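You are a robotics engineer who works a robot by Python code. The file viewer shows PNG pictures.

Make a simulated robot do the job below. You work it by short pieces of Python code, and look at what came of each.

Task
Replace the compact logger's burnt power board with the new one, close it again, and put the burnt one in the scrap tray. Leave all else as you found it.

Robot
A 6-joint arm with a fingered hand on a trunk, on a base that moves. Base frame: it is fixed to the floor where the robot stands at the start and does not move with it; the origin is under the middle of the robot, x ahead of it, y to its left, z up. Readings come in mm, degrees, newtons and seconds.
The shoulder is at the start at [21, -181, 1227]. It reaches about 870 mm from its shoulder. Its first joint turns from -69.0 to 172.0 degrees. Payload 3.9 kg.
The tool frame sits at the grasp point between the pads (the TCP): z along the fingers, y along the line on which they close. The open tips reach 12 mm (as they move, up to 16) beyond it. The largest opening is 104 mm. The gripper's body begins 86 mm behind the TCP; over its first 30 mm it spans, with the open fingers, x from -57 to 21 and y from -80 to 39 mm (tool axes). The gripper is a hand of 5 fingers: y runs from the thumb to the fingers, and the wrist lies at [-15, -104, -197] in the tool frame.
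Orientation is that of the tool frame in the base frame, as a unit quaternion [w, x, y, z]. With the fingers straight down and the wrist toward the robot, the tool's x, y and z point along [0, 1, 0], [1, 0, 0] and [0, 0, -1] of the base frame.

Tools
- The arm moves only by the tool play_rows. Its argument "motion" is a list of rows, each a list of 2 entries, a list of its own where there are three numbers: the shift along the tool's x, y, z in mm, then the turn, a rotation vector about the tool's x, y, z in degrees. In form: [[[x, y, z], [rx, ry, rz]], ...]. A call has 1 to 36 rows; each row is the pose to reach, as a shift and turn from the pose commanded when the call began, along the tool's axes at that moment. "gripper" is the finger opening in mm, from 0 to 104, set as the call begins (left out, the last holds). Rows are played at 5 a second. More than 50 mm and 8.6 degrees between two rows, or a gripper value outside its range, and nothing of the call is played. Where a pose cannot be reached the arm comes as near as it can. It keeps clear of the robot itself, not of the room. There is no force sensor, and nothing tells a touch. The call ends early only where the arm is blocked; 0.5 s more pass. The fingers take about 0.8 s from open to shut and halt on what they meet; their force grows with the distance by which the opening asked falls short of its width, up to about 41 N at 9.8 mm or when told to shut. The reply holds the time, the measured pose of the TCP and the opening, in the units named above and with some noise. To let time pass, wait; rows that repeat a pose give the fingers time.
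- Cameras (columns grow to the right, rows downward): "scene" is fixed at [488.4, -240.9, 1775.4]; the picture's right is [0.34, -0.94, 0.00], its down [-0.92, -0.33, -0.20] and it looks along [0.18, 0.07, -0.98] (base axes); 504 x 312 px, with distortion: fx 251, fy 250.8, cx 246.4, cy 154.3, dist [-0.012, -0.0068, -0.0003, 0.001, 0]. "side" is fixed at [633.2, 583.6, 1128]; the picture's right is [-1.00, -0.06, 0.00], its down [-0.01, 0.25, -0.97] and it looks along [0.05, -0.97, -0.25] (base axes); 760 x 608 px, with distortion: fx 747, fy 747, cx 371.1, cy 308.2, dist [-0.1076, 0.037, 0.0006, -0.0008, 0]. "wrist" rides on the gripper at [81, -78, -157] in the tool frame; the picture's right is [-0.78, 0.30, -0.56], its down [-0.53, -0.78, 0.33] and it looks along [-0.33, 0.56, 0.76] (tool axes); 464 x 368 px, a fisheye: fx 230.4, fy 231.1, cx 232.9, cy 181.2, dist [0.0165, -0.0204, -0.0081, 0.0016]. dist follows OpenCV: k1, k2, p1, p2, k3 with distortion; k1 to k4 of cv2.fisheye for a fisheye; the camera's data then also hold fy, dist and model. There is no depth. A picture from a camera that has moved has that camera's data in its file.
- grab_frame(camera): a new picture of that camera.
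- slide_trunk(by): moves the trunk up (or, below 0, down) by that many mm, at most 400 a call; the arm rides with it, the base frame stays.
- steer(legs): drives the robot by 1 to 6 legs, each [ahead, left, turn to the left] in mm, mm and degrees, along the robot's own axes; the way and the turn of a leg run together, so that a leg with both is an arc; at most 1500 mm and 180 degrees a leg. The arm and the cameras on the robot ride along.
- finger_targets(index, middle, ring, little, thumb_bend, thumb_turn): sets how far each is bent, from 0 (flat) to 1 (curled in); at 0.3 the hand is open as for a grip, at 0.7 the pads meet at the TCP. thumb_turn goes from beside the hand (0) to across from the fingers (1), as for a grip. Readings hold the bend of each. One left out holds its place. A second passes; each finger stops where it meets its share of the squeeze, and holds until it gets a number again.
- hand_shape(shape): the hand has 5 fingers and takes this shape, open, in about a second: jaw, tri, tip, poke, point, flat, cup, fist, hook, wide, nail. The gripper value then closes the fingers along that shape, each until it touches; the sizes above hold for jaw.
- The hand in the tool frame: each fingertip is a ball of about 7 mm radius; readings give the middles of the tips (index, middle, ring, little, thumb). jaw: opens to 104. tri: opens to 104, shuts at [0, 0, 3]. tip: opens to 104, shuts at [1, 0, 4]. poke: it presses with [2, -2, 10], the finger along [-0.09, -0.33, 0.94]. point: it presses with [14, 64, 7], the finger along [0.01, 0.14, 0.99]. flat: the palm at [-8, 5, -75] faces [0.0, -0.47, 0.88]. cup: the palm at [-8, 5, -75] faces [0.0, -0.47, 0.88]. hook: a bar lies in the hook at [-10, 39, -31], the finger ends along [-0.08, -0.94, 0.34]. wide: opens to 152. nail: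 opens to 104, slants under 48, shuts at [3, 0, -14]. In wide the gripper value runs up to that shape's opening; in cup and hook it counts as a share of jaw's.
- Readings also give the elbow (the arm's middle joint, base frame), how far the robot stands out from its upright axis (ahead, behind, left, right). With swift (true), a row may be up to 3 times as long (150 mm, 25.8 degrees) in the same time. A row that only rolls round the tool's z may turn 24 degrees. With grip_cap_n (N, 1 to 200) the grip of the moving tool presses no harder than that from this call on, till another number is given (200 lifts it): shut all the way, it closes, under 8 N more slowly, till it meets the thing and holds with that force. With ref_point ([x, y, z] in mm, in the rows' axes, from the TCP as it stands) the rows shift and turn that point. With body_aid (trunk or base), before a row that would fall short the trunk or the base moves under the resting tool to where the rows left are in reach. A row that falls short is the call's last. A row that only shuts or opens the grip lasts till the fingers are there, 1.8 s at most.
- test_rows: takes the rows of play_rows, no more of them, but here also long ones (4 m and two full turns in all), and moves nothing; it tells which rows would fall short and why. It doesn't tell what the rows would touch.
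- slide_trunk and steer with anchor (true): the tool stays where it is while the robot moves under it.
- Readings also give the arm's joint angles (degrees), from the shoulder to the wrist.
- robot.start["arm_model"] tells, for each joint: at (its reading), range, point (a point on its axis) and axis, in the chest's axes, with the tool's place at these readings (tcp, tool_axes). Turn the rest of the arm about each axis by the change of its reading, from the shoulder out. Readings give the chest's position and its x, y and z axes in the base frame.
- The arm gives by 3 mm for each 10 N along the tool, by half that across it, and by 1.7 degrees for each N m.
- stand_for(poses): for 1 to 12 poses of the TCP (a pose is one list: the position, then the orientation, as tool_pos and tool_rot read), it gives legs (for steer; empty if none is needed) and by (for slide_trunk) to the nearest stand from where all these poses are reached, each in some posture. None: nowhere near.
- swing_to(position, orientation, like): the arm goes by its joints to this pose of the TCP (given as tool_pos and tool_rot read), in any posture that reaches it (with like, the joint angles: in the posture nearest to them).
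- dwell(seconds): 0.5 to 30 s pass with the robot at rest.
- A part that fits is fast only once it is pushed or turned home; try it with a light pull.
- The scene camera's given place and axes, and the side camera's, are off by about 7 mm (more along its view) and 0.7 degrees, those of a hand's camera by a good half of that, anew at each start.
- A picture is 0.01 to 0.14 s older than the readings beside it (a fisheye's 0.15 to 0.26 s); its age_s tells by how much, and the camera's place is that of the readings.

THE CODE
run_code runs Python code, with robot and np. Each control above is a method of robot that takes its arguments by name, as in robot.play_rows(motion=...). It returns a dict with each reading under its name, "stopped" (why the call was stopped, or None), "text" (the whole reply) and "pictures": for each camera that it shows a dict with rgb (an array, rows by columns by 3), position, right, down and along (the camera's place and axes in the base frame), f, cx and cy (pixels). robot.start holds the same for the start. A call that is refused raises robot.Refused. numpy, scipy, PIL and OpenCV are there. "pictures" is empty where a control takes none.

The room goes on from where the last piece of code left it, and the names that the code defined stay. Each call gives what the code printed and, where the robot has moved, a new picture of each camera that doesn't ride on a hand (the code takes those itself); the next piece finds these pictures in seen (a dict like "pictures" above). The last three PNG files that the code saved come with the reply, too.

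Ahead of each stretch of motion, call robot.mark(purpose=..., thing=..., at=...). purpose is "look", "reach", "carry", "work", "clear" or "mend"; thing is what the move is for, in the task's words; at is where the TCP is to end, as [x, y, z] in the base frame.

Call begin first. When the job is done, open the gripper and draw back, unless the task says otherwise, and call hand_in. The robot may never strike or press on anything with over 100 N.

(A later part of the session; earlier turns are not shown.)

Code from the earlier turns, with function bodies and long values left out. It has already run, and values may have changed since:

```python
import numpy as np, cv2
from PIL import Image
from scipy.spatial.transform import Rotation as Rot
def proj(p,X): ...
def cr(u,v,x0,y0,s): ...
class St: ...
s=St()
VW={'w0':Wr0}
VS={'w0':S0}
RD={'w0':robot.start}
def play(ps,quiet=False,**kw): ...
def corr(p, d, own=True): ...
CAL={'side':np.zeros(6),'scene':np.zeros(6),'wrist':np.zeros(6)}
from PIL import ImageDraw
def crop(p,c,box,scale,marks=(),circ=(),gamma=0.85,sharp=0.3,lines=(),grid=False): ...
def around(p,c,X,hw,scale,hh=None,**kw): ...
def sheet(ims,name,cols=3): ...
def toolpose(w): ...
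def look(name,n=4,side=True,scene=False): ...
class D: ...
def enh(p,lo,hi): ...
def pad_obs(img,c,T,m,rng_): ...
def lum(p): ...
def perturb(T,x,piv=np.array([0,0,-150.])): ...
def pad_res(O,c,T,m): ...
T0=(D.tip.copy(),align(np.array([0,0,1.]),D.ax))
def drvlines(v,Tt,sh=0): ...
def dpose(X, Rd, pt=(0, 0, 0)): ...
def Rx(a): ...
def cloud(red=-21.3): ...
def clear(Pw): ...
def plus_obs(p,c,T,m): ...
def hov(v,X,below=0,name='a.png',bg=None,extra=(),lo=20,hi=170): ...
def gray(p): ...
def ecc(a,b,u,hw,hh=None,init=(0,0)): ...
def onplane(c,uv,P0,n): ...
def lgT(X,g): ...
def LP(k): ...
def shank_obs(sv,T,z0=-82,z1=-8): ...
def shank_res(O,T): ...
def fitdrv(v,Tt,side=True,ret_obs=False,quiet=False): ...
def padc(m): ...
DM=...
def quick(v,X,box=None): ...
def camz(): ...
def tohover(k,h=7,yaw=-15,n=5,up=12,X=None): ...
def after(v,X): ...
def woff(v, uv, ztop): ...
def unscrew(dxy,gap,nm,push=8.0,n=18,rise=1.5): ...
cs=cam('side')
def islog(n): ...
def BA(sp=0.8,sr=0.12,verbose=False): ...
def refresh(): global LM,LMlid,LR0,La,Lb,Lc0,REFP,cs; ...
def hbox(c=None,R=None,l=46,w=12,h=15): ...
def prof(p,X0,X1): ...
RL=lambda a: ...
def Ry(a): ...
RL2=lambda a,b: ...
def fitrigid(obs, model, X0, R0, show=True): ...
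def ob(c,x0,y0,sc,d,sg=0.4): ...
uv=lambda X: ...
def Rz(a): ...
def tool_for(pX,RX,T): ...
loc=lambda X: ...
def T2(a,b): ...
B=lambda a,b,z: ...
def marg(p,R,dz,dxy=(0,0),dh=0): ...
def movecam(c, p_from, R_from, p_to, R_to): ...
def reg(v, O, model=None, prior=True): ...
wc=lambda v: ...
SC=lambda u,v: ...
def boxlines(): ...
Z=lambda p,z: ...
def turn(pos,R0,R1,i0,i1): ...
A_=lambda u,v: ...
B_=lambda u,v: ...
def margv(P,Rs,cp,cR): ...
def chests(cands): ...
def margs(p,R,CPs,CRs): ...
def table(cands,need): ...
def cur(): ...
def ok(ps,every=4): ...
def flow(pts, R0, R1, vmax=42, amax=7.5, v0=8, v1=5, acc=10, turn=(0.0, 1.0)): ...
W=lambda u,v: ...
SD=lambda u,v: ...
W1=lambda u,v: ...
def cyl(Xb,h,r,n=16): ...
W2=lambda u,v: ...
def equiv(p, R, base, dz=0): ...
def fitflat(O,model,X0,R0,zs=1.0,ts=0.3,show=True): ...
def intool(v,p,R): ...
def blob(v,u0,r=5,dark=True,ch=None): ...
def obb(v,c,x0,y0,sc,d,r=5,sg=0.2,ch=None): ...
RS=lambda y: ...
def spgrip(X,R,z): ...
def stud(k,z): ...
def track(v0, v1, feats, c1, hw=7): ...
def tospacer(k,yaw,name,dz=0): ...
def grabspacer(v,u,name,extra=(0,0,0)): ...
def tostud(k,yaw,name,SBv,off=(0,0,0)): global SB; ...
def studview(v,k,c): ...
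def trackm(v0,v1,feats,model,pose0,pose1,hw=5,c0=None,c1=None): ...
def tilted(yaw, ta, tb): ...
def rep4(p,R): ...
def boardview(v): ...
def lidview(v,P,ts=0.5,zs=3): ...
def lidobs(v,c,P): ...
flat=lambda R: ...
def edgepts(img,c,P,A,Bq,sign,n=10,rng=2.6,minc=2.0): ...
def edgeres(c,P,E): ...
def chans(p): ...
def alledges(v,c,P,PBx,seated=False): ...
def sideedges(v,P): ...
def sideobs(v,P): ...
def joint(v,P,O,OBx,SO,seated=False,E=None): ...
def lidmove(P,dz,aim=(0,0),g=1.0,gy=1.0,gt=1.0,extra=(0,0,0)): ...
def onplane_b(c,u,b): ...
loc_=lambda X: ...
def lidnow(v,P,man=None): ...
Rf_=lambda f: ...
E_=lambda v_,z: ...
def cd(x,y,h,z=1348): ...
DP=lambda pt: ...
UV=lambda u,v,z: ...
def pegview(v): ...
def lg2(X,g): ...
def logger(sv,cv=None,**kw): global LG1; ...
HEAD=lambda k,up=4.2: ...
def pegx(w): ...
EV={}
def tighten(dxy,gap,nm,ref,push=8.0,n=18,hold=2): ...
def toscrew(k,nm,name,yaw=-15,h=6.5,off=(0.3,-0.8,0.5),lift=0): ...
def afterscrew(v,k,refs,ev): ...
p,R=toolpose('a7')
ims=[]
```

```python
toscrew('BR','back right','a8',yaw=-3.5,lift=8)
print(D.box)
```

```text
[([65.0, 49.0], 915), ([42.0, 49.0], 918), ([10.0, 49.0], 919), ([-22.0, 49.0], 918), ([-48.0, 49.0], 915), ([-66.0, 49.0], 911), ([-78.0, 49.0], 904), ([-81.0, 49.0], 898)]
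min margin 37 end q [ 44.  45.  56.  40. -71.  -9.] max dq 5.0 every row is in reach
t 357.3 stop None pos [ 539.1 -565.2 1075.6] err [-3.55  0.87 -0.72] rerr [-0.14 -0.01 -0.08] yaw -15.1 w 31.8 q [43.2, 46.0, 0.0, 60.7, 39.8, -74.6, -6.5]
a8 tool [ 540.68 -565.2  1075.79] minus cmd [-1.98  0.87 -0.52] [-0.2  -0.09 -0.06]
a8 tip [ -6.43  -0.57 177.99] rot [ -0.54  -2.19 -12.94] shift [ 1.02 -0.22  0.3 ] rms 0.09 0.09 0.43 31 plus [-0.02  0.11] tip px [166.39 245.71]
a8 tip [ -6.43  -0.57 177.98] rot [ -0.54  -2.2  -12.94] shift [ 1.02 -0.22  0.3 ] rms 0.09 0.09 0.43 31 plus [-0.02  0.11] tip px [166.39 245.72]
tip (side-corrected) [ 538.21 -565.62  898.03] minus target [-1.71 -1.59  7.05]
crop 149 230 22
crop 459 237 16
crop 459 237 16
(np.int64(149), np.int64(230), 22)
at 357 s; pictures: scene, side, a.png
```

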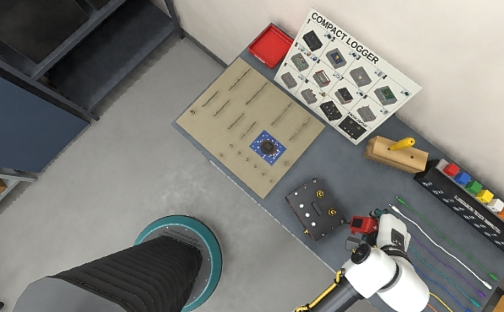

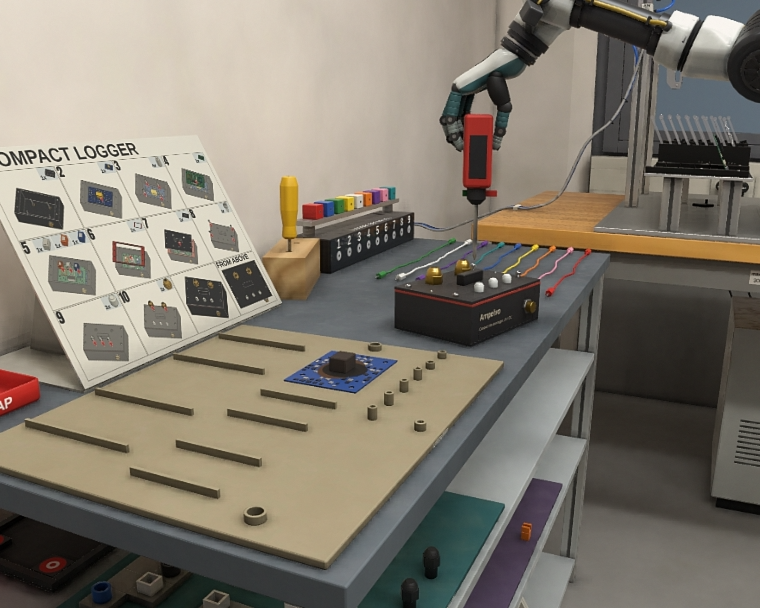

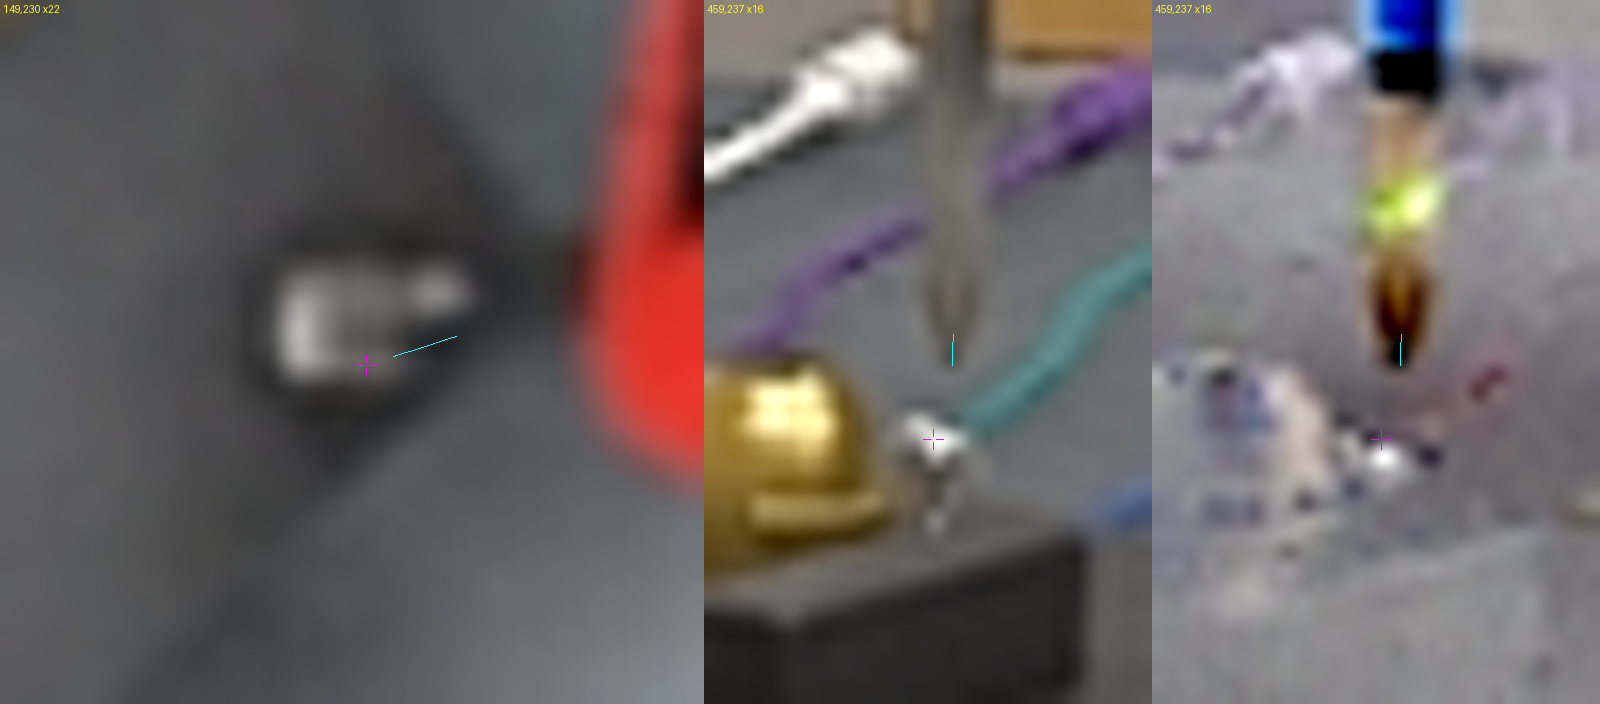

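```python
ims=[]; 
Tsave=D.T
def hovim(v,X,T,ref=None):
    T,sh=fitdrv(v,T,quiet=True); T,sh=fitdrv(v,T)
    p,R=toolpose(v); cw=corr(VW[v],CAL['wrist']); t=p+R@T[0]; foot=np.r_[t[:2],X[2]-sh[2]]
    print('   minus target',t+sh-X)
    return around(enh(VW[v],20,170),cw,foot,14,20,marks=[foot],lines=[[t,t+R@T[1]@[0,0,-40]]],gamma=.7,sharp=.5)
for v,k,T in [('a1','FL',T0),('a2','FL',T0),('a4','BL',T0),('a5','BL',T0),('a7','BL',Tsave),('a8','BR',Tsave)]:
    ims.append(hovim(v,HEAD(k),T))
sheet(ims,'a.png',3)
print(RD['a8']['fingertips'])
```

```text
a1 tip [  0.24  -2.61 180.57] rot [-0.02 -0.4  -0.11] shift [ 1.03 -0.37 -0.01] rms 0.10 0.11 0.22 23 plus [0.02 0.11] tip px [161.49 245.01]
   minus target [-1.76 -2.49  7.37]
crop 146 231 20
a2 tip [  0.15  -2.21 180.57] rot [-0.13 -0.43 -0.26] shift [1.7  0.83 0.75] rms 0.09 0.13 0.16 24 plus [0.06 0.18] tip px [161.64 244.8 ]
   minus target [0.82 1.35 3.91]
crop 147 231 20
a4 tip [ -1.5   -1.03 179.69] rot [-0.61 -1.16 -1.37] shift [ 0.85  0.11 -0.09] rms 0.14 0.10 0.19 22 plus [-0.03  0.11] tip px [163.08 244.56]
   minus target [ 3.65 -3.22  6.44]
crop 148 231 20
a5 tip [ -1.06  -1.79 180.29] rot [-0.28 -0.94 -1.4 ] shift [ 2.19  0.14 -0.66] rms 0.11 0.09 0.20 22 plus [-0.09 -0.04] tip px [162.51 244.91]
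   minus target [-1.48  0.64  4.11]
crop 148 231 20
a7 tip [ -5.3    0.51 178.28] rot [ -0.83  -1.98 -11.53] shift [0.64 0.05 0.59] rms 0.13 0.09 0.51 34 plus [-0.07  0.11] tip px [165.97 244.75]
   minus target [ 0.08 -4.89 21.17]
crop 148 232 20
a8 tip [ -6.43  -0.57 177.98] rot [ -0.54  -2.2  -12.94] shift [ 1.02 -0.22  0.3 ] rms 0.09 0.09 0.43 31 plus [-0.02  0.11] tip px [166.39 245.72]
   minus target [-1.71 -1.59  7.05]
crop 151 232 20
[[6.5, 23.0, 4.7], [-10.4, 26.6, 4.1], [-27.0, 17.6, 0.0], [-43.4, 19.0, -12.5], [-5.4, -26.4, 2.5]]
at 357 s; pictures: a.png
```

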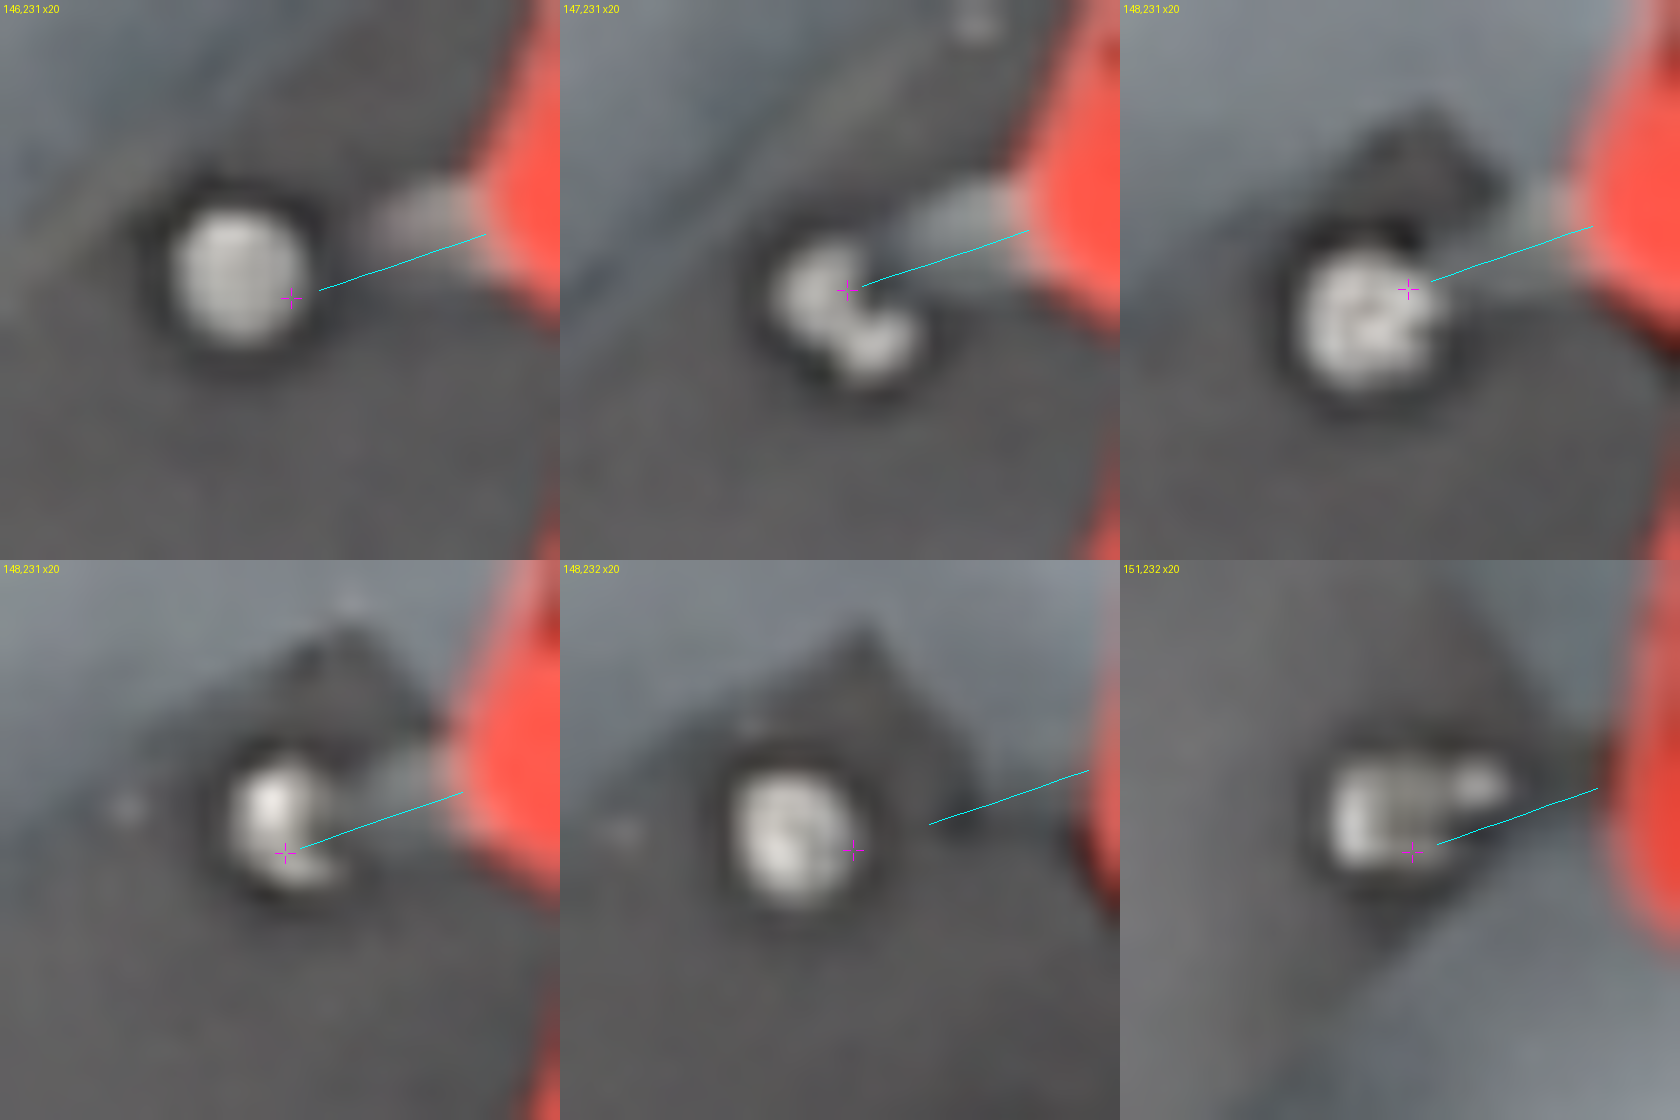

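```python
look('a9',16,True)
D.T,sh=fitdrv('a9',D.T)
ims=[]
for v in ['a9','a7']:
    T,sh=fitdrv(v,D.T,quiet=True)
    p,R=toolpose(v); cw=corr(VW[v],CAL['wrist']); t=p+R@T[0]
    f=VW[v]['f32']; u0,v0=152,230
    c=f[v0:v0+28,u0:u0+28]
    big=cv2.resize(c,None,fx=28,fy=28,interpolation=cv2.INTER_CUBIC)
    for lo,hi in [(25,110)]:
        im=Image.fromarray(np.clip((big-lo)/(hi-lo)*255,0,255).astype(np.uint8)); d=ImageDraw.Draw(im)
        ax=R@T[1]@[0,0,-1.]; vd=t-cw['position'] if isinstance(cw,dict) and 'position' in cw else None
        n=np.cross(ax,vd); n/=np.linalg.norm(n)
        for o in (-3,0,3):
            q=(proj(cw,np.array([t+n*o+ax*(8 if o else 0),t+n*o+ax*45]))-[u0,v0]+0.5)*28
            d.line([tuple(q[0]),tuple(q[1])],fill=(0,255,255))
        ims.append(im)
sheet(ims,'a.png',2)
np.set_printoptions(linewidth=220)
print(np.round(VW['a9']['f32'][237:252,158:180,2]).astype(int))
print(np.round(VW['a9']['f32'][237:252,158:180,2]-VW['a9']['f32'][237:252,158:180,0]).astype(int))
```

```text
a9 tool [ 540.66 -565.2  1075.79] minus cmd [-1.99  0.87 -0.52] [-0.2  -0.09 -0.06]
a9 tip [ -6.44  -0.56 177.99] rot [ -0.54  -2.2  -12.95] shift [ 1.02 -0.21  0.31] rms 0.09 0.08 0.43 31 plus [-0.02  0.1 ] tip px [166.4  245.72]
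[[ 63  62  61  60  59  56  55  54  53  51  50  51  53  60  66  68  68  65  62  59  52  40]
 [ 62  61  60  60  58  55  54  53  52  51  50  49  49  55  61  66  67  64  60  56  49  38]
 [ 62  61  60  58  55  52  51  50  50  49  48  47  48  50  56  62  64  60  56  52  45  34]
 [ 62  60  58  54  50  48  49  47  45  44  44  46  47  48  51  54  54  50  51  48  41  32]
 [ 61  58  54  52  51  50  50  51  46  44  47  48  45  45  47  47  44  40  46  45  39  36]
 [ 60  56  52  54  67  70  65  64  60  59  68  64  50  44  45  45  42  38  44  43  40  39]
 [ 59  55  51  62  89  87  75  73  70  69  82  76  56  46  45  46  43  41  45  42  39  39]
 [ 58  55  52  69 106  92  73  68  66  60  59  53  48  48  49  51  49  47  47  43  40  39]
 [ 58  55  52  69 108  91  71  64  59  50  44  44  49  53  56  57  56  56  52  45  40  39]
 [ 58  55  49  60  94  88  73  68  66  54  47  48  54  59  62  64  62  61  56  47  42  40]
 [ 59  56  50  49  58  55  51  52  52  47  48  54  60  65  68  68  66  64  59  50  44  41]
 [ 59  56  53  50  46  42  42  43  42  45  53  61  65  67  69  70  69  67  63  56  48  44]
 [ 59  58  55  52  47  44  43  44  47  54  62  66  67  68  69  70  70  69  67  62  56  51]
 [ 59  57  55  53  49  46  46  50  57  65  68  67  67  68  69  69  71  71  69  65  62  60]
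 [ 58  56  54  53  51  49  51  58  65  69  68  68  68  69  70  71  72  73  73  70  68  67]]
[[   0    0    1    0    0    0    0    0   -1   -1   -1    0    2    4    5    7    6   -3  -25  -55  -71  -59]
 [   0    0    0    1    0    0    0    0   -1   -1   -1    0    1    2    4    5    4   -6  -29  -59  -71  -58]
 [   0    0    0    0    0    0    0    0   -1   -1   -1   -1    0    1    2    3    0  -11  -36  -63  -74  -64]
 [   0    0    0    0    0    0    0    0   -1    0   -1   -1    0    0    1    0   -4  -19  -45  -70  -81  -77]
 [   1    1    0    0    0   -1   -1   -2   -1   -1   -1   -1    0    0    0   -1   -8  -26  -54  -79  -91  -92]
 [   1    1    0   -1   -1   -2   -3   -3   -3   -2   -2   -1    0    1    1   -2  -10  -31  -61  -87  -99 -103]
 [   1    1    0   -1   -2   -3   -4   -4   -3   -2   -1    0    1    2    1   -1  -11  -34  -66  -92 -105 -109]
 [   1    1    0   -1   -2   -3   -4   -4   -2   -1    0    1    2    3    3    0  -10  -35  -68  -95 -108 -112]
 [   1    1    0    0   -2   -3   -4   -3   -2    0    2    2    3    4    4    2   -8  -33  -67  -95 -109 -114]
 [   0    0    0    0   -1   -2   -3   -3   -1    1    2    3    4    5    5    3   -6  -29  -63  -93 -108 -114]
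 [   0    0    0    0   -1   -1   -2   -2   -1    1    2    3    4    5    5    4   -3  -22  -54  -85 -104 -113]
 [   0    0    0    0    0   -1   -1   -1    0    2    3    4    4    5    5    5    0  -14  -40  -71  -94 -106]
 [   0    0    0    0    0    0    0    1    2    2    3    4    5    5    5    5    3   -6  -24  -50  -74  -91]
 [   0    0    0    0    0    0    1    2    3    4    5    5    5    5    5    5    4    0  -10  -26  -46  -64]
 [   0    0    0    0    0    1    2    3    4    5    5    5    5    5    5    5    5    4    0   -8  -19  -32]]
at 357 s; pictures: a.png
```

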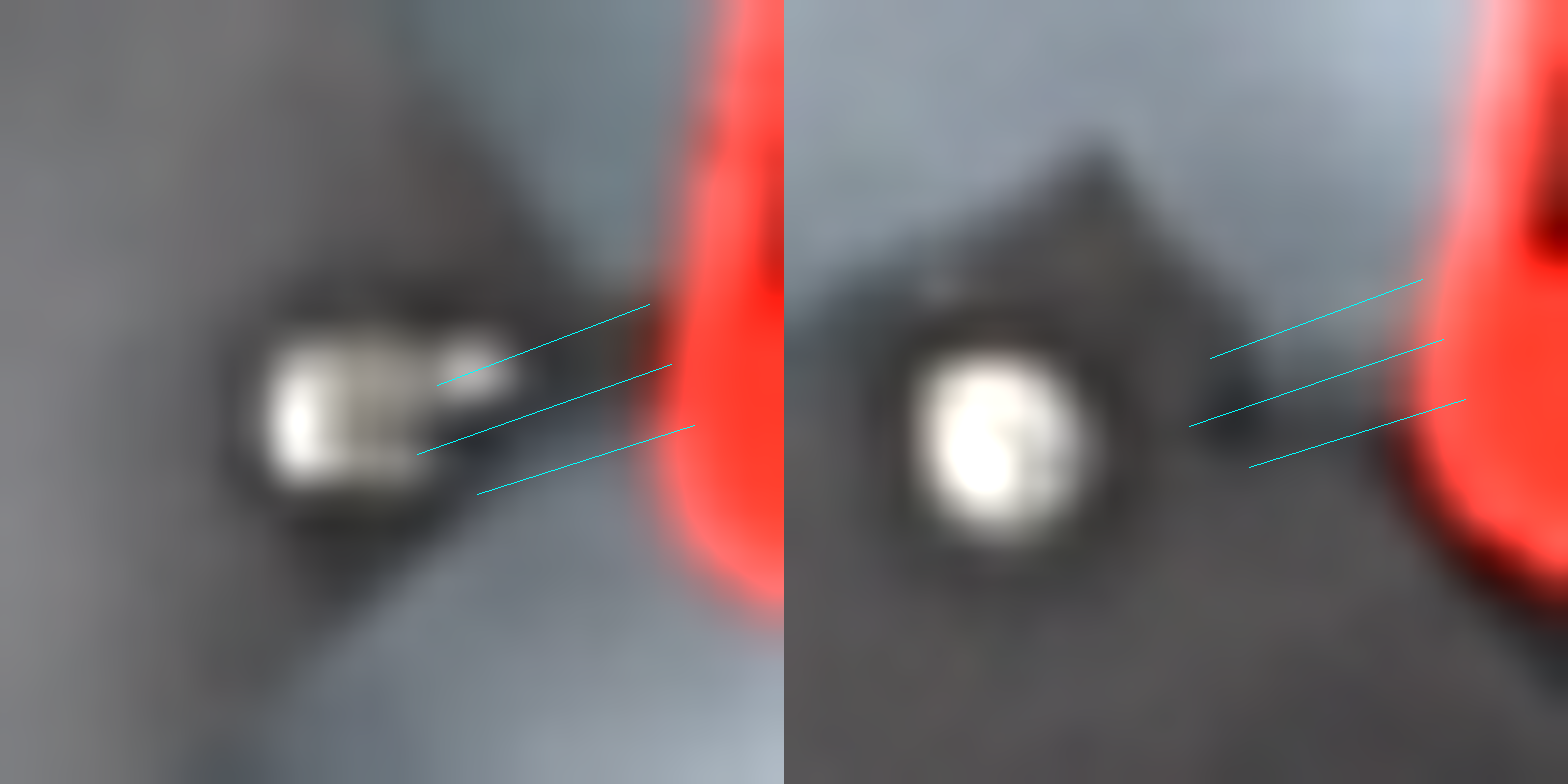

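```python
hov('a9',HEAD('BR'),bg=VS['z1'],name='c.png')
print(woff('a9',cr(362,412,152,230,28),890.0), woff('a9',cr(370,434,152,230,28),890.0))
pe=s.p+[0.7,1.4,-3.5]
robot.mark(purpose='carry',thing='power screwdriver to lid screw, back right',at=pe.round(1).tolist())
play([(s.p+(pe-s.p)*0.6,s.R),(pe,s.R),(pe,s.R)])
look('a10',12,True); hov('a10',HEAD('BR'),bg=VS['z1'],lo=25,hi=130); print(D.box)
```

```text
a9 tip [ -6.44  -0.56 177.99] rot [ -0.54  -2.2  -12.95] shift [ 1.02 -0.21  0.31] rms 0.09 0.08 0.43 31 plus [-0.02  0.1 ] tip px [166.4  245.72]
a9 tip [ -6.44  -0.56 177.99] rot [ -0.54  -2.2  -12.95] shift [ 1.02 -0.21  0.31] rms 0.09 0.08 0.43 31 plus [-0.02  0.1 ] tip px [166.4  245.72]
tip (side-corrected) [ 538.21 -565.62  898.03] minus target [-1.71 -1.59  7.05]
crop 149 230 22
crop 459 237 16
crop 459 237 16
[2.79 1.34] [1.7 0.7]
t 358.0 stop None pos [ 543.1 -564.5 1071.8] err [-0.25  0.17 -1.02] rerr [-0.05  0.06 -0.08] yaw -15.1 w 31.8 q [43.8, 45.4, 0.0, 59.5, 39.1, -74.1, -7.1]
a10 tool [ 544.17 -565.01 1071.37] minus cmd [ 0.82 -0.34 -1.45] [-0.08  0.05 -0.13]
a10 tip [ -5.97  -0.11 177.88] rot [ -0.7   -2.07 -13.03] shift [-0.29  0.63  0.86] rms 0.11 0.13 0.39 31 plus [0.03 0.16] tip px [166.26 245.3 ]
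a10 tip [ -5.97  -0.11 177.88] rot [ -0.7   -2.07 -13.03] shift [-0.29  0.63  0.86] rms 0.11 0.13 0.39 31 plus [0.03 0.16] tip px [166.26 245.3 ]
tip (side-corrected) [ 540.54 -563.86  894.28] minus target [0.62 0.17 3.3 ]
crop 150 229 22
crop 459 237 16
crop 459 237 16
(np.int64(150), np.int64(229), 22)
at 358 s; pictures: scene, side, c.png, a.png
```

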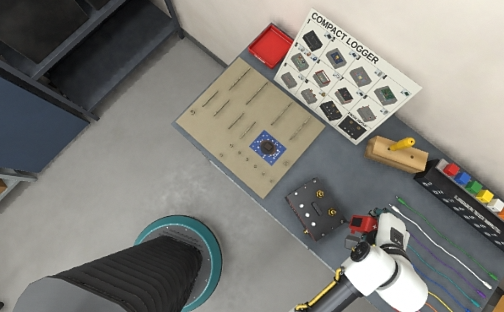

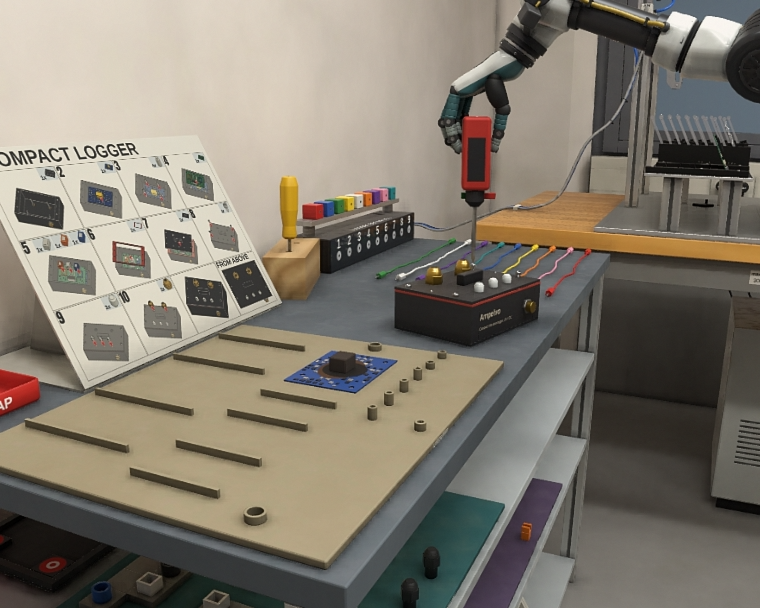

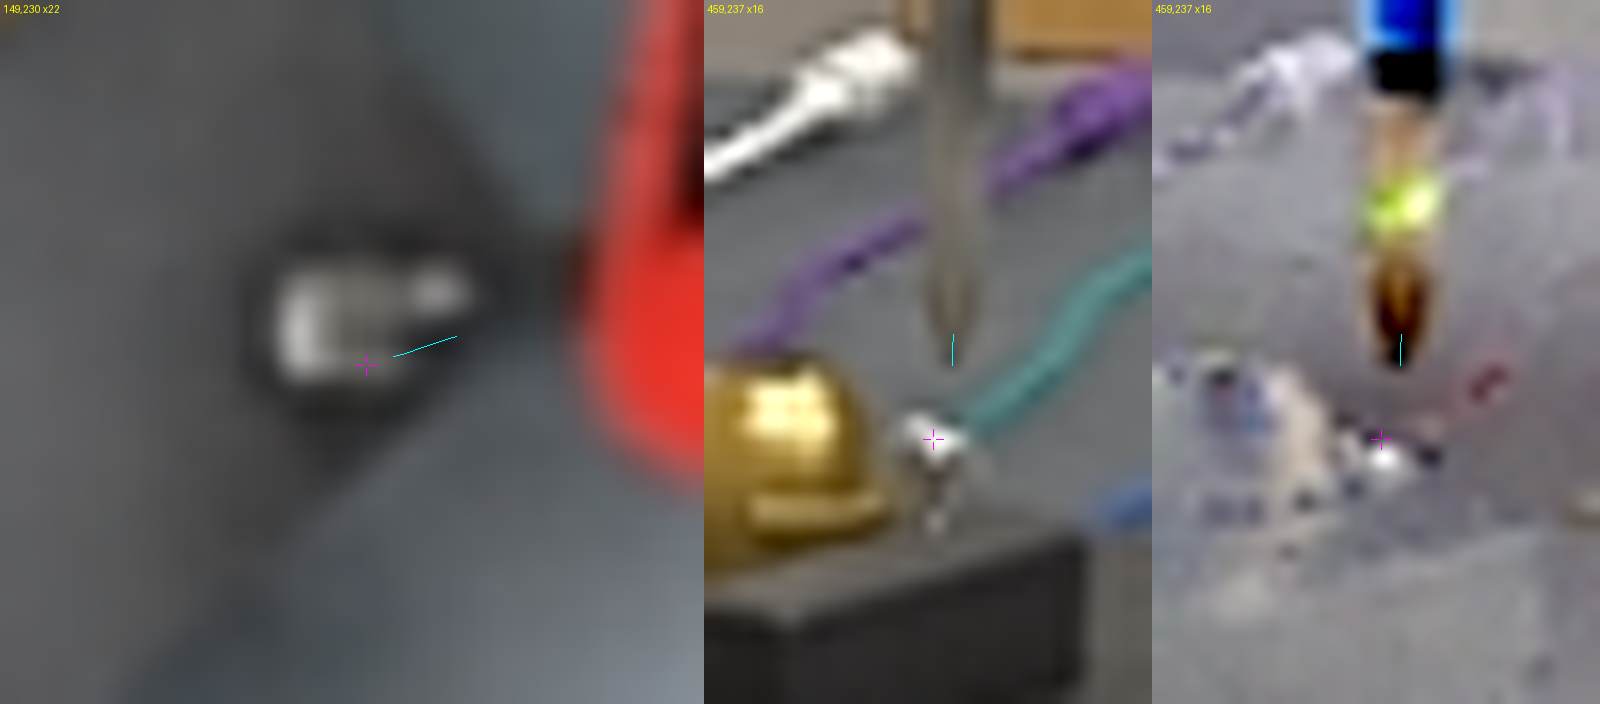

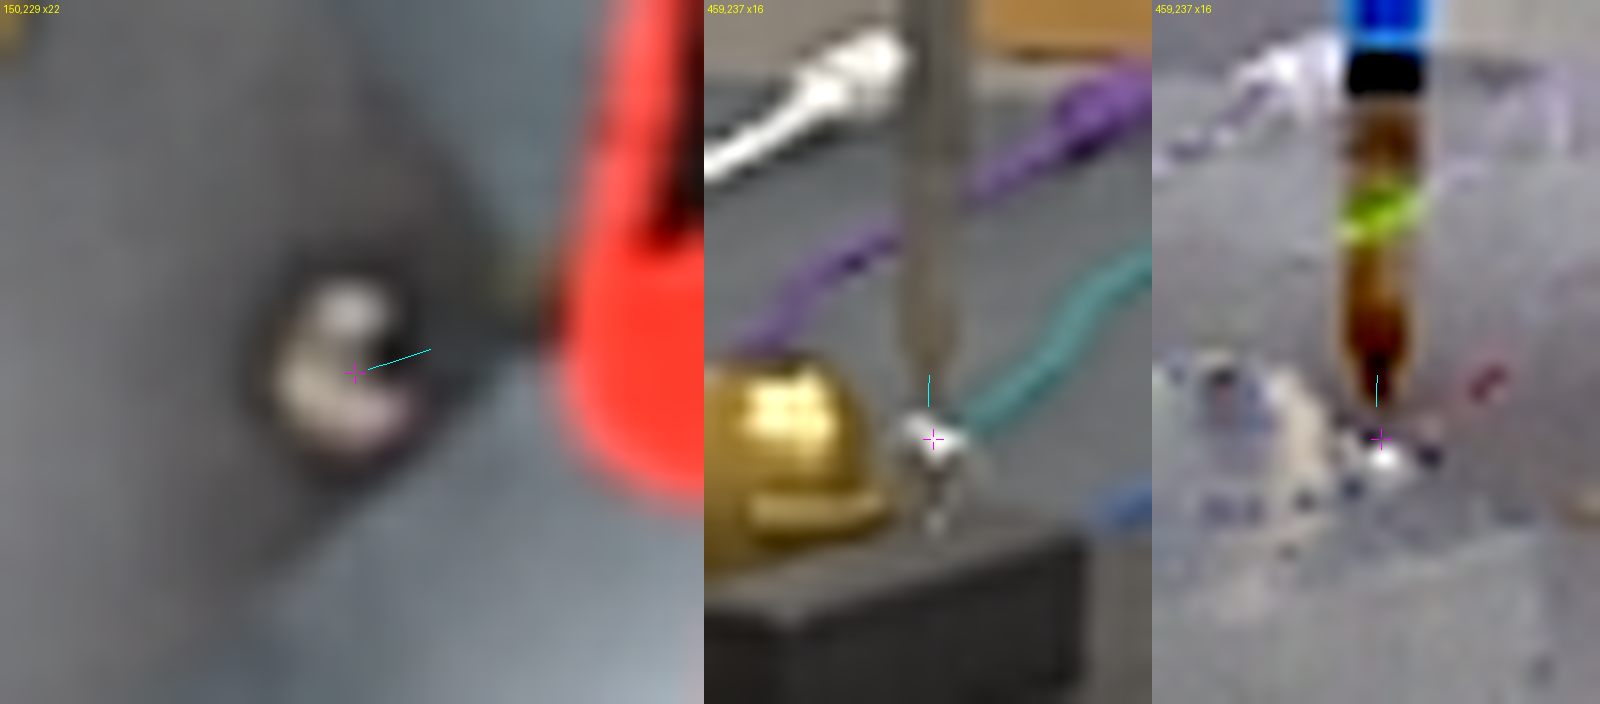

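```python
def tighten2(dxy,gap,nm,ref,push=8.0,n=18,tmax=10.5,thr=1.8):
    p0=s.p+np.r_[dxy,0]; d=gap+3.0; R=s.R.copy(); x0=pegx(VW[ref]); f0=np.array(RD[ref]['fingertips']); t0=s.last['clock']
    zs=[-gap+2.5,-gap-0.5,-d-2,-d-5.5,-d-push]+[-d-push-4.3*i/n for i in range(1,n+1)]
    robot.mark(purpose='work',thing='lid screw, '+nm,at=(p0+[0,0,-d-4.2]).round(0).tolist())
    r=play([(p0+[0,0,z],R) for z in zs]); ev=[]; tl=r['clock']; lg=[]
    for k in range(40):
        g=robot.grab_frame(camera='wrist'); w=g['pictures']['wrist']; tw=pegx(w)-x0; ev.append(w)
        t=g.get('clock',tl); ft=np.array(g.get('fingertips',f0)); lg.append((t,round(tw,1),ft[1,1],ft[4,0]))
        if tw>thr or t-t0>tmax: break
        if t<=tl+0.01: r=play([(s.p,R)],quiet=True); t=r['clock']
        tl=t
    z1=r['tool_pos'][2]; d2=d+4.2
    robot.mark(purpose='clear',thing='lid screw, '+nm,at=(p0+[0,0,27-d2]).round(0).tolist())
    r=play([(p0+[0,0,z],R) for z in (-d2-1,-d2+3.5,-d2+7,-d2+11,-d2+16,-d2+22,-d2+27,-d2+27)])
    print(lg); print('pressed z',z1,'minus expected seat',z1-(r['tool_pos'][2]-27)); EV[nm]=ev
    return ev
print(pegx(VW['a10']))
ev=tighten2([-0.1,0.0],3.3,'back right','a10')
afterscrew('a11','BR',['h1','a10'],ev[:1]+ev[-2:])
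print(RD['a11']['fingertips'])
```

```text
187.9390243902439
t 362.7 stop None pos [ 542.9 -564.9 1062.3] err [-0.35 -0.23  8.08] rerr [-0.39 -0.06 -0.08] yaw -15.1 w 32.7 q [43.7, 44.8, 0.0, 57.6, 38.8, -72.3, -8.1]
t 363.1 stop None pos [ 542.9 -565.  1062. ] err [-0.35 -0.33  7.78] rerr [-0.39 -0.06 -0.08] yaw -15.1 w 32.7 q [43.8, 44.8, 0.0, 57.6, 38.8, -72.3, -8.1]
t 363.5 stop None pos [ 543.7 -565.4 1060.1] err [ 0.45 -0.73  5.88] rerr [-0.39 -0.06 -0.08] yaw -15.1 w 32.3 q [43.7, 44.7, 0.0, 57.6, 38.9, -72.2, -8.1]
t 364.4 stop None pos [ 544.1 -564.3 1060.6] err [0.85 0.37 6.38] rerr [-0.32 -0.16  0.08] yaw -14.9 w 32.3 q [43.5, 44.8, 0.0, 57.8, 39.1, -72.3, -8.3]
t 365.3 stop None pos [ 544.2 -564.7 1060.4] err [ 0.95 -0.03  6.18] rerr [-0.32 -0.16  0.08] yaw -14.9 w 31.9 q [43.4, 44.9, 0.0, 57.8, 39.2, -72.2, -8.2]
t 366.3 stop None pos [ 543.9 -564.7 1060.1] err [ 0.65 -0.03  5.88] rerr [-0.32 -0.15 -0.02] yaw -15.0 w 33.2 q [43.5, 44.8, 0.0, 57.8, 39.1, -72.2, -8.2]
t 367.2 stop None pos [ 543.4 -564.8 1059.9] err [ 0.15 -0.13  5.68] rerr [-0.32 -0.15 -0.02] yaw -15.0 w 32.4 q [43.4, 44.8, 0.0, 57.8, 39.1, -72.2, -8.2]
t 368.1 stop None pos [ 543.7 -564.6 1059.8] err [0.45 0.07 5.58] rerr [-0.32 -0.16  0.08] yaw -14.9 w 32.2 q [43.4, 44.8, 0.0, 57.8, 39.1, -72.1, -8.2]
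t 369.0 stop None pos [ 542.8 -563.3 1059. ] err [-0.45  1.37  4.78] rerr [-0.32 -0.16  0.08] yaw -14.9 w 31.8 q [43.4, 44.8, 0.0, 57.8, 39.2, -72.2, -8.2]
t 371.2 stop None pos [ 543.  -565.  1089.3] err [-0.25 -0.33 -0.02] rerr [-0.23 -0.08 -0.17] yaw -15.2 w 31.8 q [44.9, 45.9, 0.0, 61.0, 39.1, -76.3, -6.4]
[(362.7, np.float64(0.4), np.float64(26.6), np.float64(-5.4)), (363.1, np.float64(-0.2), np.float64(26.6), np.float64(-5.4)), (363.5, np.float64(-0.1), np.float64(26.6), np.float64(-5.4)), (364.4, np.float64(-0.3), np.float64(26.6), np.float64(-5.4)), (365.3, np.float64(0.7), np.float64(26.6), np.float64(-5.4)), (366.3, np.float64(0.1), np.float64(26.6), np.float64(-5.4)), (367.2, np.float64(0.7), np.float64(26.6), np.float64(-5.4)), (368.1, np.float64(0.3), np.float64(26.6), np.float64(-5.4)), (369.0, np.float64(2.8), np.float64(26.6), np.float64(-5.4))]
pressed z 1059.0 minus expected seat -3.2999999999999545
a11 tool [ 542.38 -564.2  1089.76] minus cmd [-0.87  0.46  0.44] [-0.1  -0.12 -0.06]
a11 tip [ -7.93  -0.45 176.03] rot [ -0.74  -3.14 -12.08] shift [ 1.27 -0.32 -0.51] rms 0.08 0.11 0.37 39 plus [-0.02  0.11] tip px [167.7 246. ]
logger moved [ 0.02  0.29 -0.1 ] sd [0.07 0.3  0.09] n 11
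crop 459 240 14
crop 459 240 14
crop 459 240 14
[[6.2, 22.0, 3.2], [-9.2, 25.3, 5.5], [-27.0, 17.6, 0.0], [-43.4, 19.0, -12.5], [-4.2, -26.7, 2.8]]
at 371 s; pictures: scene, side, a.png
```

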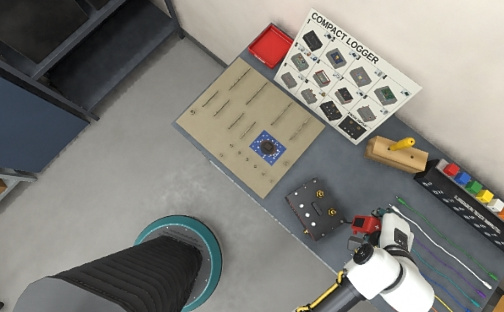

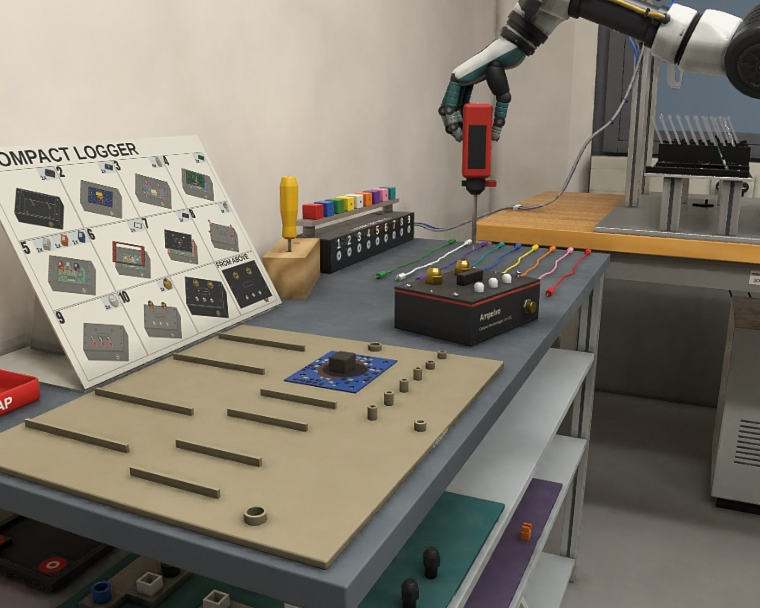

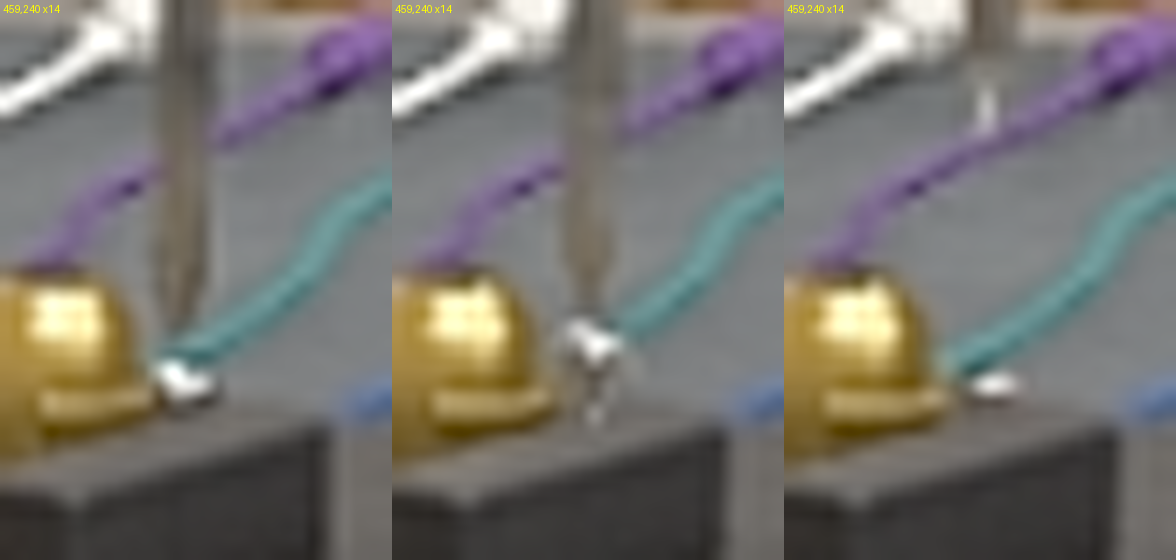

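```python
sheet([crop(dict(f32=w['rgb'].astype(np.float32)),None,(150,170,280,275),4,gamma=0.8) for w in ev[-5:]]+[crop(VW['a11'],None,(150,170,280,275),4,gamma=0.8)],'c.png',3)
import os; print(os.listdir('.'))
for w in ev: 
    try:
        VW['tmp']=dict(w); VW['tmp']['f32']=w['rgb'].astype(np.float32); RD['tmp']=RD['a11']
        T,sh=fitdrv('tmp',D.T,side=False,quiet=True); print(T[0].round(1),np.degrees(Rot.from_matrix(T[1]).as_rotvec()).round(1))
    except Exception as e: print('err',e); break
```

```text
['now.json', '.link', '.new', 'a.png', '.mark', 'c.png', '.shown', 'printed.txt', 'pics', 'b.png']
[ -5.6  -2.7 177.3] [  0.1  -1.7 -13.5]
[ -5.6  -2.9 177.5] [  0.2  -1.9 -12.5]
[ -5.7  -3.1 177.6] [  0.3  -1.9 -12.6]
[ -6.   -2.6 178.1] [ -0.   -1.9 -12.4]
[ -6.2  -3.4 177.7] [  0.3  -1.8 -14.1]
[ -6.   -2.7 177. ] [ -0.   -1.9 -13.4]
[ -6.2  -2.6 176.2] [  0.   -2.2 -14.1]
[ -6.4  -3.3 176. ] [  0.1  -2.2 -12.4]
[ -7.   -3.3 177.3] [  0.4  -1.8 -17.1]
at 371 s; pictures: c.png
```

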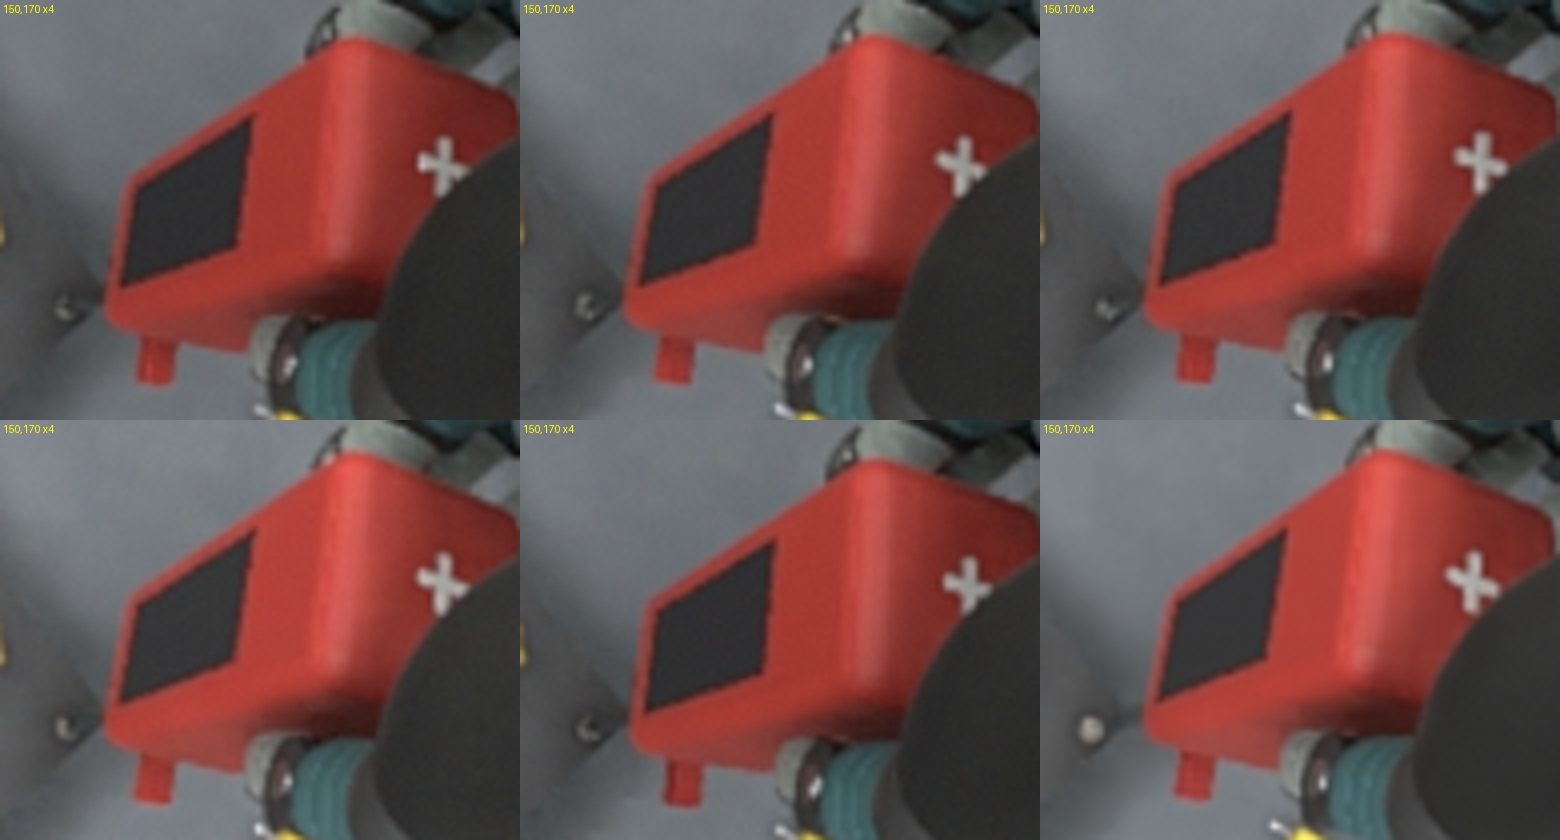

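```python
for p_,R_,r in s.log[-22:]:
    print(r['clock'],(np.array(r['tool_pos'])-p_).round(1),r['tool_rot'],r['joint angles'], np.degrees(Rot.from_matrix(Rot.from_quat(np.roll(r['tool_rot'],-1)).as_matrix()@R_.T).as_rotvec()).round(2), r['width'])
print()
for p_,R_,r in s.log[:45]:
    if 1040<p_[2]<1085 and abs(R_[2,2]+1)<0.01: print(r['clock'],p_.round(1),(np.array(r['tool_pos'])-p_).round(1), np.degrees(Rot.from_matrix(Rot.from_quat(np.roll(r['tool_rot'],-1)).as_matrix()@R_.T).as_rotvec()).round(2), r['width'])
```

```text
332.4 [-1.4  1.2 -0.6] [0.004, 0.794, 0.608, -0.004] [35.8, 27.0, 0.0, 86.4, 17.5, -86.3, 10.3] [-0.18 -0.23 -0.05] 31.4
337.5 [-2.   0.   5.4] [0.006, 0.794, 0.608, -0.004] [34.7, 27.0, 0.0, 85.5, 17.5, -84.2, 10.2] [-0.36 -0.37 -0.05] 32.6
339.0 [-1.8  0.   6.3] [0.007, 0.791, 0.611, -0.003] [34.6, 27.1, 0.0, 85.6, 17.8, -84.0, 9.9] [-0.38 -0.53  0.43] 30.9
341.3 [-0.4  1.2 -0.7] [0.003, 0.794, 0.608, -0.005] [37.3, 27.4, 0.0, 87.1, 17.9, -88.5, 10.3] [-0.16 -0.07 -0.05] 31.7
343.1 [ 0.6 -1.6 -1. ] [-0.009, 0.789, 0.615, 0.005] [54.8, 26.3, 0.0, 53.5, 18.1, -73.7, -2.1] [-0.1  -0.04  0.04] 31.8
344.0 [ 0.5 -0.6  0.9] [-0.009, 0.789, 0.615, 0.005] [53.2, 26.5, 0.0, 56.0, 18.5, -74.5, -1.3] [-0.1  -0.04  0.04] 31.8
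350.1 [-0.7  0.1  7.8] [-0.006, 0.788, 0.616, 0.007] [52.6, 26.3, 0.0, 54.2, 18.7, -72.1, -1.9] [-0.23 -0.43  0.2 ] 32.4
351.7 [-1.3  1.6  7.2] [-0.006, 0.787, 0.617, 0.007] [52.6, 26.3, 0.0, 54.2, 18.8, -72.1, -2.1] [-0.23 -0.43  0.36] 32.1
353.2 [-0.3  0.1  7.1] [-0.006, 0.787, 0.617, 0.008] [52.5, 26.3, 0.0, 54.2, 18.9, -71.8, -2.1] [-0.16 -0.52  0.36] 32.2
355.3 [-0.2 -0.7 -0.7] [-0.009, 0.789, 0.615, 0.005] [54.5, 26.5, 0.0, 56.3, 18.1, -76.2, -1.3] [-0.1  -0.04  0.04] 32.1
357.3 [-3.6  0.9 -0.7] [-0.016, 0.794, 0.608, 0.007] [43.2, 46.0, 0.0, 60.7, 39.8, -74.6, -6.5] [-0.14 -0.01 -0.08] 31.8
358.0 [-0.3  0.2 -1. ] [-0.017, 0.794, 0.608, 0.007] [43.8, 45.4, 0.0, 59.5, 39.1, -74.1, -7.1] [-0.05  0.06 -0.08] 31.8
362.7 [-0.4 -0.2  8.1] [-0.014, 0.794, 0.608, 0.006] [43.7, 44.8, 0.0, 57.6, 38.8, -72.3, -8.1] [-0.39 -0.06 -0.08] 32.7
363.1 [-0.4 -0.3  7.8] [-0.014, 0.794, 0.608, 0.006] [43.8, 44.8, 0.0, 57.6, 38.8, -72.3, -8.1] [-0.39 -0.06 -0.08] 32.7
363.5 [ 0.4 -0.7  5.9] [-0.014, 0.794, 0.608, 0.006] [43.7, 44.7, 0.0, 57.6, 38.9, -72.2, -8.1] [-0.39 -0.06 -0.08] 32.3
364.4 [0.8 0.4 6.4] [-0.014, 0.793, 0.609, 0.007] [43.5, 44.8, 0.0, 57.8, 39.1, -72.3, -8.3] [-0.32 -0.16  0.08] 32.3
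365.3 [ 0.9 -0.   6.2] [-0.014, 0.793, 0.609, 0.007] [43.4, 44.9, 0.0, 57.8, 39.2, -72.2, -8.2] [-0.32 -0.16  0.08] 31.9
366.3 [ 0.6 -0.   5.9] [-0.014, 0.793, 0.608, 0.007] [43.5, 44.8, 0.0, 57.8, 39.1, -72.2, -8.2] [-0.32 -0.15 -0.02] 33.2
367.2 [ 0.1 -0.1  5.7] [-0.014, 0.793, 0.608, 0.007] [43.4, 44.8, 0.0, 57.8, 39.1, -72.2, -8.2] [-0.32 -0.15 -0.02] 32.4
368.1 [0.4 0.1 5.6] [-0.014, 0.793, 0.609, 0.007] [43.4, 44.8, 0.0, 57.8, 39.1, -72.1, -8.2] [-0.32 -0.16  0.08] 32.2
369.0 [-0.5  1.4  4.8] [-0.014, 0.793, 0.609, 0.007] [43.4, 44.8, 0.0, 57.8, 39.2, -72.2, -8.2] [-0.32 -0.16  0.08] 31.8
371.2 [-0.3 -0.3 -0. ] [-0.015, 0.794, 0.607, 0.007] [44.9, 45.9, 0.0, 61.0, 39.1, -76.3, -6.4] [-0.23 -0.08 -0.17] 31.8

20.0 [ 543.3 -566.6 1071.2] [ 1.3  0.4 -1.3] [-0.1   0.03 -0.37] 30.9
21.4 [ 542.6 -566.1 1062.2] [ 0.9 -0.6  3.7] [-0.28 -0.11 -0.37] 31.6
24.9 [ 542.6 -566.1 1058.7] [ 0.5 -0.7  4.3] [-0.28 -0.12  0.37] 31.4
35.0 [ 480.1 -519.5 1073.6] [-1.1 -1.3  0.4] [-0.02 -0.38 -0.14] 31.2
36.7 [ 480.4 -519.5 1060.6] [-2.7 -2.3  4.9] [ 0.13 -0.55 -0.3 ] 31.2
38.8 [ 480.4 -519.5 1058.1] [-1.8 -1.6  6.9] [ 0.04 -0.63 -0.21] 31.0
43.8 [ 480.4 -519.5 1061.1] [-0.9  0.4  8.2] [ 0.04 -0.63 -0.21] 31.6
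52.5 [ 543.6 -566.1 1074.5] [-1.3 -1.9  1.2] [-0.17  0.46  0.29] 31.0
57.8 [ 544.  -565.8 1060.7] [-0.6 -1.3  5. ] [-0.17  0.47  0.13] 30.9
64.1 [ 543.3 -565.4 1060.2] [-0.2 -1.8  8.3] [-0.53  0.19  0.28] 31.4
68.2 [ 643.7 -437.6 1074.2] [-0.5 -1.1  1.4] [-0.03 -0.12 -0.15] 30.8
73.5 [ 642.  -436.6 1056.7] [-1.  -1.7  9.7] [-0.34 -0.65 -0.25] 31.8
76.9 [ 580.  -389.  1074.4] [-0.3 -0.7  1.5] [ 0.24  0.16 -0.16] 30.7
82.3 [ 579.6 -389.4 1056.7] [-2.6 -0.2 10.8] [ 0.16 -0.49 -0.08] 31.4
90.9 [ 842.4 -739.3 1056.1] [ 2.4 -0.7 -0.5] [ 0.13  0.01 -0.34] 31.4
at 371 s; pictures: none, as the robot has not moved
```

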